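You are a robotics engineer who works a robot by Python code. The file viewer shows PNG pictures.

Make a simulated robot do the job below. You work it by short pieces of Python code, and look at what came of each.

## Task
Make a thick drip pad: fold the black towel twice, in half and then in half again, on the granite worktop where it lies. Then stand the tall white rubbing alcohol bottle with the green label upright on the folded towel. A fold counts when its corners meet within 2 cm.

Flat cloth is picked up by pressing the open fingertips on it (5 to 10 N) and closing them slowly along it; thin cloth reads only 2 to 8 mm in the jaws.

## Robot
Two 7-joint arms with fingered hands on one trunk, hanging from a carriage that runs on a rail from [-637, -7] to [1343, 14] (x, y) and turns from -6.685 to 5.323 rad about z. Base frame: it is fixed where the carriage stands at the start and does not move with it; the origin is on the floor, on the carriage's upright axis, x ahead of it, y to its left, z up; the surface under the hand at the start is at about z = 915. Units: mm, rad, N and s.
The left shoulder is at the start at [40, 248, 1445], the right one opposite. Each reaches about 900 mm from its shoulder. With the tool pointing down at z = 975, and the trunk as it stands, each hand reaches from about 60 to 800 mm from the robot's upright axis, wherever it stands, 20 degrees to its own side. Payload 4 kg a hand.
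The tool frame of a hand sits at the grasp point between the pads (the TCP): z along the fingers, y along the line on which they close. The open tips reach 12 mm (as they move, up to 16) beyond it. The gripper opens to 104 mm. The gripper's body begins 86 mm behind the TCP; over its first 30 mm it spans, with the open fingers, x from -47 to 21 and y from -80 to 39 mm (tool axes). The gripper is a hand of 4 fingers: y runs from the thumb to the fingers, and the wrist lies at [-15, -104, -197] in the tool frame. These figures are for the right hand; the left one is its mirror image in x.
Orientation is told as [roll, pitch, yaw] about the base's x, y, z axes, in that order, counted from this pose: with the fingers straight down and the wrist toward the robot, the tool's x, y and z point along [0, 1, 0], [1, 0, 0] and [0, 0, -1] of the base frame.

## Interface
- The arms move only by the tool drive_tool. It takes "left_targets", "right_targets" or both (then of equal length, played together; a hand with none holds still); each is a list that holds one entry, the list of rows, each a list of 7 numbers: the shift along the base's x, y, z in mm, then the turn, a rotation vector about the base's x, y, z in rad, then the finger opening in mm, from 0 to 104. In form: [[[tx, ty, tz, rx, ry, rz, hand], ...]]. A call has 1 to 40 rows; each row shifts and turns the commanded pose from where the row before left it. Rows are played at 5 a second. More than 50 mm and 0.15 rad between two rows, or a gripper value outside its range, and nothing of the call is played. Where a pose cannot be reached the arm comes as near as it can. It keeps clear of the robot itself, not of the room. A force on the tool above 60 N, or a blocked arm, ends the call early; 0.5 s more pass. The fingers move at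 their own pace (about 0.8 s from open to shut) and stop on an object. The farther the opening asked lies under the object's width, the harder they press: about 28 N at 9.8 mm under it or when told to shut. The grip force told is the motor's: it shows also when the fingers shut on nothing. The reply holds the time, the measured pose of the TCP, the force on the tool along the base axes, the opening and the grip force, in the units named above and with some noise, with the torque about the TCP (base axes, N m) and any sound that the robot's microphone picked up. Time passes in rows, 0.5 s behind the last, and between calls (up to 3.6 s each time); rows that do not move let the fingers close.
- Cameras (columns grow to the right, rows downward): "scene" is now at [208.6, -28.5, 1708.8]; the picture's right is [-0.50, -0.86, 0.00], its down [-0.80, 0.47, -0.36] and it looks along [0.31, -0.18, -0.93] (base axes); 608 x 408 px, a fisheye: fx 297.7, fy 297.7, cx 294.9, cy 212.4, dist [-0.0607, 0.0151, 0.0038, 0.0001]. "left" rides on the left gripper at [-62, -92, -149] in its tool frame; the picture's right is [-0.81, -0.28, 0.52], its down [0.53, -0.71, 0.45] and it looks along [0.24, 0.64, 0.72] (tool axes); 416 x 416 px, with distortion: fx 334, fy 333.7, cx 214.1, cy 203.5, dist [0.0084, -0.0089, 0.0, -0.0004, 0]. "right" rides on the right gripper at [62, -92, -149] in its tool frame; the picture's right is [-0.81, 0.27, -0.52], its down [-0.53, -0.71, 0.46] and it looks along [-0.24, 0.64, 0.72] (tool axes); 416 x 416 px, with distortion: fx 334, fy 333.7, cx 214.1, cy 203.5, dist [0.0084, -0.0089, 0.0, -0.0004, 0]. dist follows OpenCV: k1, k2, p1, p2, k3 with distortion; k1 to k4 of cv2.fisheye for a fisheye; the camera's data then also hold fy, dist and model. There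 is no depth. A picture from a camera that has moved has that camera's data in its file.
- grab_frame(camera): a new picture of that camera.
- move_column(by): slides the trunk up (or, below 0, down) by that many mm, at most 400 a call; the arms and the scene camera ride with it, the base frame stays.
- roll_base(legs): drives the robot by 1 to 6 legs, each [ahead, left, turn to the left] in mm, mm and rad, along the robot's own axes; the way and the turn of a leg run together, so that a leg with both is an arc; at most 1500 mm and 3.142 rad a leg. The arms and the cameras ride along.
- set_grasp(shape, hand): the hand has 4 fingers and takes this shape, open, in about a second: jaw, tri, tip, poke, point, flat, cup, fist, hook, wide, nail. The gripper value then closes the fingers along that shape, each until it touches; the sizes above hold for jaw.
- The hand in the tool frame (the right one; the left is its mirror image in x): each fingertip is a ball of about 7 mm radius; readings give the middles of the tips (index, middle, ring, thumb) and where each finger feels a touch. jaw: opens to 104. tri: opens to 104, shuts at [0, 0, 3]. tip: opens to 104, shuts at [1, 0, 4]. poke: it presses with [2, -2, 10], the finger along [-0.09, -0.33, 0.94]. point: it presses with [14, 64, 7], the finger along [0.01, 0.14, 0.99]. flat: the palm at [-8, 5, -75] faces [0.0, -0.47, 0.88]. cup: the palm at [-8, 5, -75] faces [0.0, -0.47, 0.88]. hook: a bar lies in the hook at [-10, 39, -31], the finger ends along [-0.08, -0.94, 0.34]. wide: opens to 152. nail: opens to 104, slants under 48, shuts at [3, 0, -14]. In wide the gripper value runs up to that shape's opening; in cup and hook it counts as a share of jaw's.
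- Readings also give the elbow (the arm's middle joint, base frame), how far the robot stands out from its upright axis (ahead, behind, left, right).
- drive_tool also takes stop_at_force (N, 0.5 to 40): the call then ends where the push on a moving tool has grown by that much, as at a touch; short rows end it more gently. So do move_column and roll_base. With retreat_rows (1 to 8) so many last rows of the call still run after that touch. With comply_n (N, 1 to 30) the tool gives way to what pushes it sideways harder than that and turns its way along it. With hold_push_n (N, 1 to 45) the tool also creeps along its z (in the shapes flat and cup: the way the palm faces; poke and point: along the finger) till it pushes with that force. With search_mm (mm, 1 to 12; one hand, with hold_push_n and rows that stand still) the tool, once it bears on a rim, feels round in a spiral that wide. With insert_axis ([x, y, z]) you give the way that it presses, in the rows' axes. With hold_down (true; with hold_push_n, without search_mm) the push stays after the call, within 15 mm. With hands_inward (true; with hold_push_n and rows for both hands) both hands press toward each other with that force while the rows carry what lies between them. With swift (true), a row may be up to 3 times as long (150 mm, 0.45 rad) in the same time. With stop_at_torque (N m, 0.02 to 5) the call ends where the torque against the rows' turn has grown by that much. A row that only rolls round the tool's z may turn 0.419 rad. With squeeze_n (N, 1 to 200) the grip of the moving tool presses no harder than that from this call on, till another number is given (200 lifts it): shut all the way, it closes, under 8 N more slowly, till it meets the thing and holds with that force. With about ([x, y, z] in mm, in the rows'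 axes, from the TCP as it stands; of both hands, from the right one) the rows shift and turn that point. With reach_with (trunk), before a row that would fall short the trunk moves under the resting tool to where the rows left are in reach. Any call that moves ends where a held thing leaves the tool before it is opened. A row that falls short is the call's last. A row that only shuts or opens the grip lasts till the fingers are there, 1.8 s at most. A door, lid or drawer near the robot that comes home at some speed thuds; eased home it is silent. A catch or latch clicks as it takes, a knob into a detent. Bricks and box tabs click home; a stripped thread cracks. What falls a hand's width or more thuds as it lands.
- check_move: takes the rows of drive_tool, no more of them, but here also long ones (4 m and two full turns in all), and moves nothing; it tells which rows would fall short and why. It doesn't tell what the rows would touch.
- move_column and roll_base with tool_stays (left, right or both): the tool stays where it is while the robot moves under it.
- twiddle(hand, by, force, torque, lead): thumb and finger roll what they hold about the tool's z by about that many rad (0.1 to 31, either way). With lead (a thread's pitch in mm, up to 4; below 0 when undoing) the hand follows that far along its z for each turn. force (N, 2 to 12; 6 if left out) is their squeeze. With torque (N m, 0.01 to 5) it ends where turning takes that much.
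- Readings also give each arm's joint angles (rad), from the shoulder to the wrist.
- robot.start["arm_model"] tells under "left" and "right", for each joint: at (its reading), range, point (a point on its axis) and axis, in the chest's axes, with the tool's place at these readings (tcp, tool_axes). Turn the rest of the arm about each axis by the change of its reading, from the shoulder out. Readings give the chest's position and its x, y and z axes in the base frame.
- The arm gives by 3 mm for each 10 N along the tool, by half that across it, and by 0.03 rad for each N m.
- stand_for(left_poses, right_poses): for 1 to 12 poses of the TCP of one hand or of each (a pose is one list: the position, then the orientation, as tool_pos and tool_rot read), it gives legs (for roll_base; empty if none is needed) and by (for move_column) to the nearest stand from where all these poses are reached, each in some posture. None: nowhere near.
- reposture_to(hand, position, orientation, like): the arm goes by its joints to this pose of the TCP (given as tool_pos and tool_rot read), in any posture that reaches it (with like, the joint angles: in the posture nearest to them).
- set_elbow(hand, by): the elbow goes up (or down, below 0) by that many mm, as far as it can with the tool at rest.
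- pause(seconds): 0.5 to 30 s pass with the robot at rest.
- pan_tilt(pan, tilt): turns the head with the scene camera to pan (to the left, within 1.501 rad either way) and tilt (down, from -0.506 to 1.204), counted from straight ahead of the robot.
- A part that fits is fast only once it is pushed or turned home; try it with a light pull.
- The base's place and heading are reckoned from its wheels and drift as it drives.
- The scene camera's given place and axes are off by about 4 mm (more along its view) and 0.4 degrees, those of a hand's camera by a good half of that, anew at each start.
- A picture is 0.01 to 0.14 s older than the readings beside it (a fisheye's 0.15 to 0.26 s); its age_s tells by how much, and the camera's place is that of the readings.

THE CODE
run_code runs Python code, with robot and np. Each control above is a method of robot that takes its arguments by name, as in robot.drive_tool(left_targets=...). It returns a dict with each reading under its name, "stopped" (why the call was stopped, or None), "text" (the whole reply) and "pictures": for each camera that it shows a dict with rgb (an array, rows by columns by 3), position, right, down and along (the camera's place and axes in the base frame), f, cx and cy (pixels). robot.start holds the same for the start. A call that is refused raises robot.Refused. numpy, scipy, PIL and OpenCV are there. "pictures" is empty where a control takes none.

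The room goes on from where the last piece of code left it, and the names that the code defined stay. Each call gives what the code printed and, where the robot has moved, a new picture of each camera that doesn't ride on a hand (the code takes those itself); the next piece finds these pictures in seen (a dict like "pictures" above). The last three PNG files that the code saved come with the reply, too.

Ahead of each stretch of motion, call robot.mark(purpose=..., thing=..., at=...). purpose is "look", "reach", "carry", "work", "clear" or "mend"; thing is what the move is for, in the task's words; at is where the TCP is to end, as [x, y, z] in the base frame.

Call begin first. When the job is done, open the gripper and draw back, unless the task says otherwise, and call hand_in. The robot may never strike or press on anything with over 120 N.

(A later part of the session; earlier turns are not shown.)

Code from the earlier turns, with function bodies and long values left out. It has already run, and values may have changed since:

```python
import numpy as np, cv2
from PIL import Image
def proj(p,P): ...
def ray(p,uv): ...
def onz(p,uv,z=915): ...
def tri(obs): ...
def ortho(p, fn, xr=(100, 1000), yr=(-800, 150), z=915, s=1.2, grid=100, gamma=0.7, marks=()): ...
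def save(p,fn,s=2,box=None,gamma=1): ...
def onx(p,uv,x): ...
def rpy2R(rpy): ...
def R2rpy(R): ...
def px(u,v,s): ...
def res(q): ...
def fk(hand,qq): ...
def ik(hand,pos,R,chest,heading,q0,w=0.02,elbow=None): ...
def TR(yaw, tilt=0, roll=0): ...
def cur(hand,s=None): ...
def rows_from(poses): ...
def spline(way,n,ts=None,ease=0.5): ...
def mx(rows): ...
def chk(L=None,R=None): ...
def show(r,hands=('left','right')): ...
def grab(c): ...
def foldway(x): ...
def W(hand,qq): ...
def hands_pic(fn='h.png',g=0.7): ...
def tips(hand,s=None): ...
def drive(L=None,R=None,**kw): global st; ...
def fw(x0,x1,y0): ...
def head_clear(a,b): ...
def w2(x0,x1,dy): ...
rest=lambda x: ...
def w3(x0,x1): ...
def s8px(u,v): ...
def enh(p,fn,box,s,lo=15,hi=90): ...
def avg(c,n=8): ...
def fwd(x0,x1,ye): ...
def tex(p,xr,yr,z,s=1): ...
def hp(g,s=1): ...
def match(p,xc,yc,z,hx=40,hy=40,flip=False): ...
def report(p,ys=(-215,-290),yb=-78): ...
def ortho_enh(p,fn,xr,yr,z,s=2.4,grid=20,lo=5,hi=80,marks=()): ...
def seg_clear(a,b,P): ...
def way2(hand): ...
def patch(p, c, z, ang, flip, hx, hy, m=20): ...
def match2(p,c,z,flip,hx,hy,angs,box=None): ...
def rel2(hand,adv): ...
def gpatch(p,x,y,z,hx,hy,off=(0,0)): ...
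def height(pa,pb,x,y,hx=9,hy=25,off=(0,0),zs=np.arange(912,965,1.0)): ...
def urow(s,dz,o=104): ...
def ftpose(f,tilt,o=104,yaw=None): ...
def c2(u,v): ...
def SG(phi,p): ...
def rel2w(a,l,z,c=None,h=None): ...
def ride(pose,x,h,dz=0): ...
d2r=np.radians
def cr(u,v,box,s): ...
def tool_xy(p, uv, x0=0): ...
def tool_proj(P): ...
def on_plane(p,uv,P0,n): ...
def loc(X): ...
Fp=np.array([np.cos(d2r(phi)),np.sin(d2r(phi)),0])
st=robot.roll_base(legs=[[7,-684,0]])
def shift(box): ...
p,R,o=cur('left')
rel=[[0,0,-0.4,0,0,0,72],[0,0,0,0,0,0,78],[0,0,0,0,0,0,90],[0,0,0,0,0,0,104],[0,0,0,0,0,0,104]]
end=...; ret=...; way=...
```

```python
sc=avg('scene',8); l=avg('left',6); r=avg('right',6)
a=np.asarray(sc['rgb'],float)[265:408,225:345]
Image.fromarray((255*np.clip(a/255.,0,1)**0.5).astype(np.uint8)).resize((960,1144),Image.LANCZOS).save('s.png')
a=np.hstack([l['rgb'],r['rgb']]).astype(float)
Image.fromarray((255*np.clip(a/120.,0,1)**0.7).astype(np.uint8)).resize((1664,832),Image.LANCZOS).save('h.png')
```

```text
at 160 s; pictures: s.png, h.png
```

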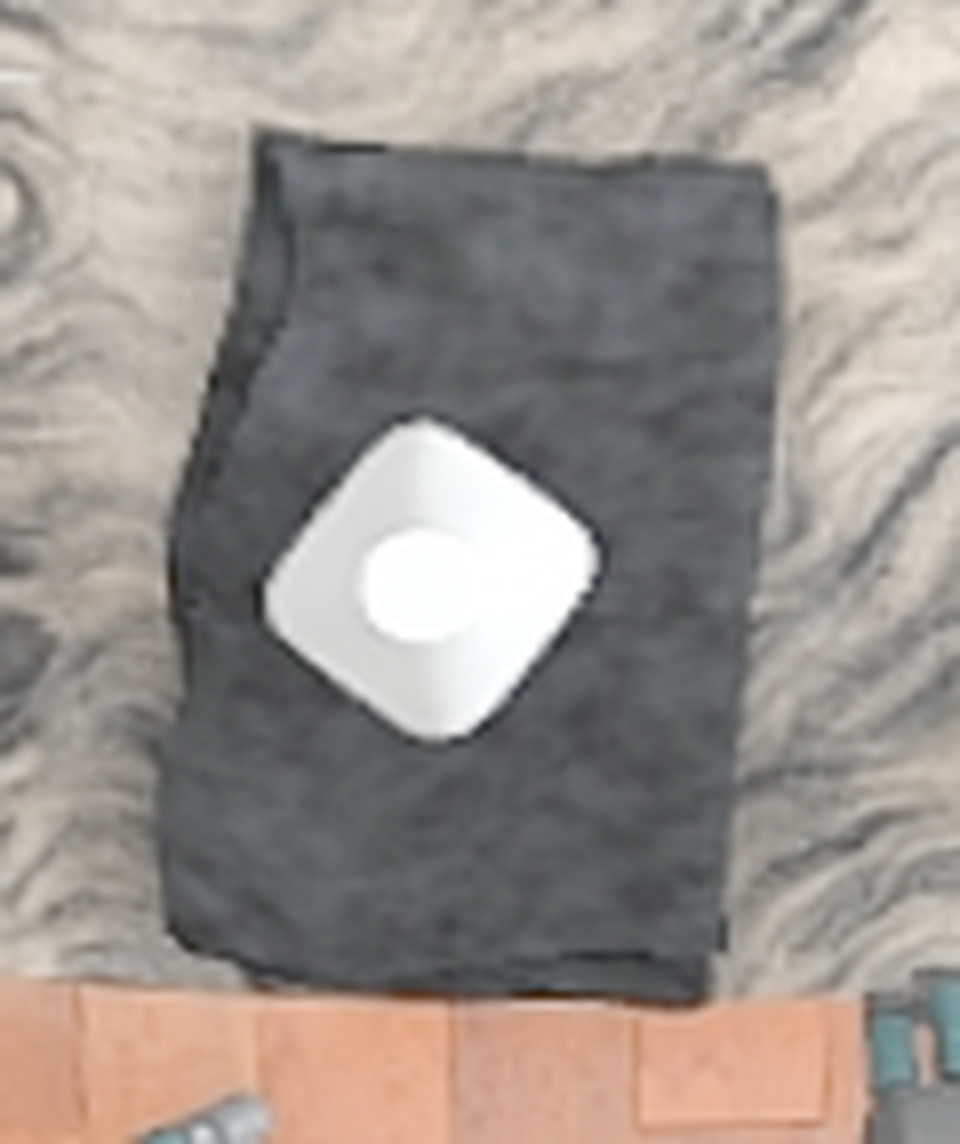

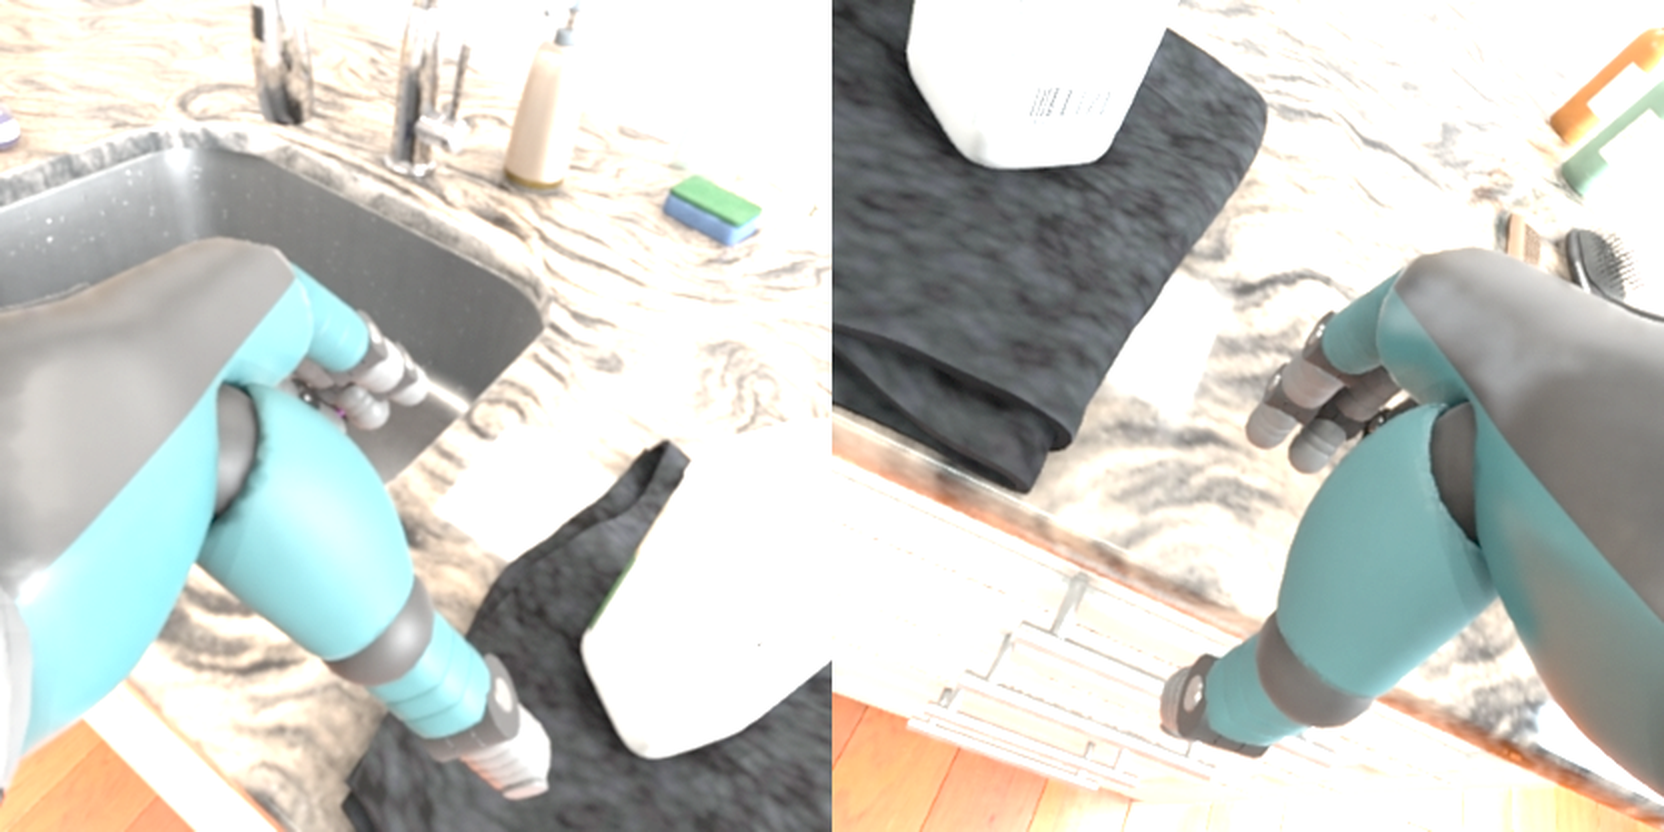

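```python
def s2(u,v): return (225+u/8-0.5,265+v/8-0.5)
cap=onz(sc,s2(420,587),931+216); sh=np.mean([np.ravel(onz(sc,s2(*uv),931+150)) for uv in [(424,415),(600,556),(440,745),(263,602)]],0)
print('cap',np.round(cap,1),'shoulder',np.round(sh,1))
for n,uv,z in [('far+x',(255,128),935),('far-x',(770,168),931),('near+x',(175,940),931),('near-x top',(725,950),931),('near-x low',(708,1000),922)]:
    print(n,np.round(onz(sc,s2(*uv),z),1))
# bottle base in the hand cameras
for n,pic,uvs in [('L',l,[(582,640),(645,757)]),('R',r,[(908-832,60),(985-832,167),(1100-832,160)])]:
    print(n,[np.round(onz(pic,(u/2-.5,v/2-.5),931),0) for u,v in uvs])
ortho_enh(sc,'o.png',(560,840),(-370,30),928,s=2.6,lo=5,hi=90)
s3=avg('scene',4); print('diff',np.abs(s3['rgb'][280:395,240:330].astype(float)-sc['rgb'][280:395,240:330]).mean())
```

```text
cap [[ 698.4 -173.7 1147. ]] shoulder [ 698.9 -172.  1081. ]
far+x [[ 774.5 -332.3  935. ]]
far-x [[ 584.7 -320.1  931. ]]
near+x [[799.6 -18.9 931. ]]
near-x top [[599.8 -20.9 931. ]]
near-x low [[605.2   1.5 922. ]]
L [array([[ 745., -168.,  931.]]), array([[ 690., -132.,  931.]])]
R [array([[ 742., -160.,  931.]]), array([[ 688., -127.,  931.]]), array([[ 651., -176.,  931.]])]
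diff 0.3985185185185185
at 160 s; pictures: o.png
```

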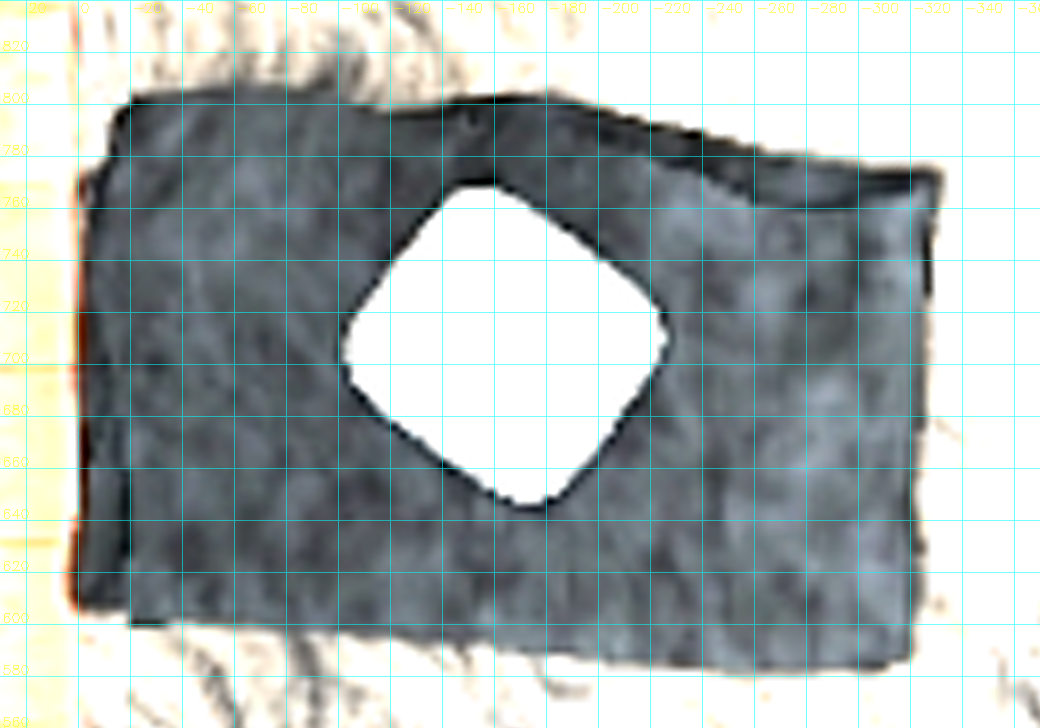

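Request:
hand_in()

```text
Handed in.
```

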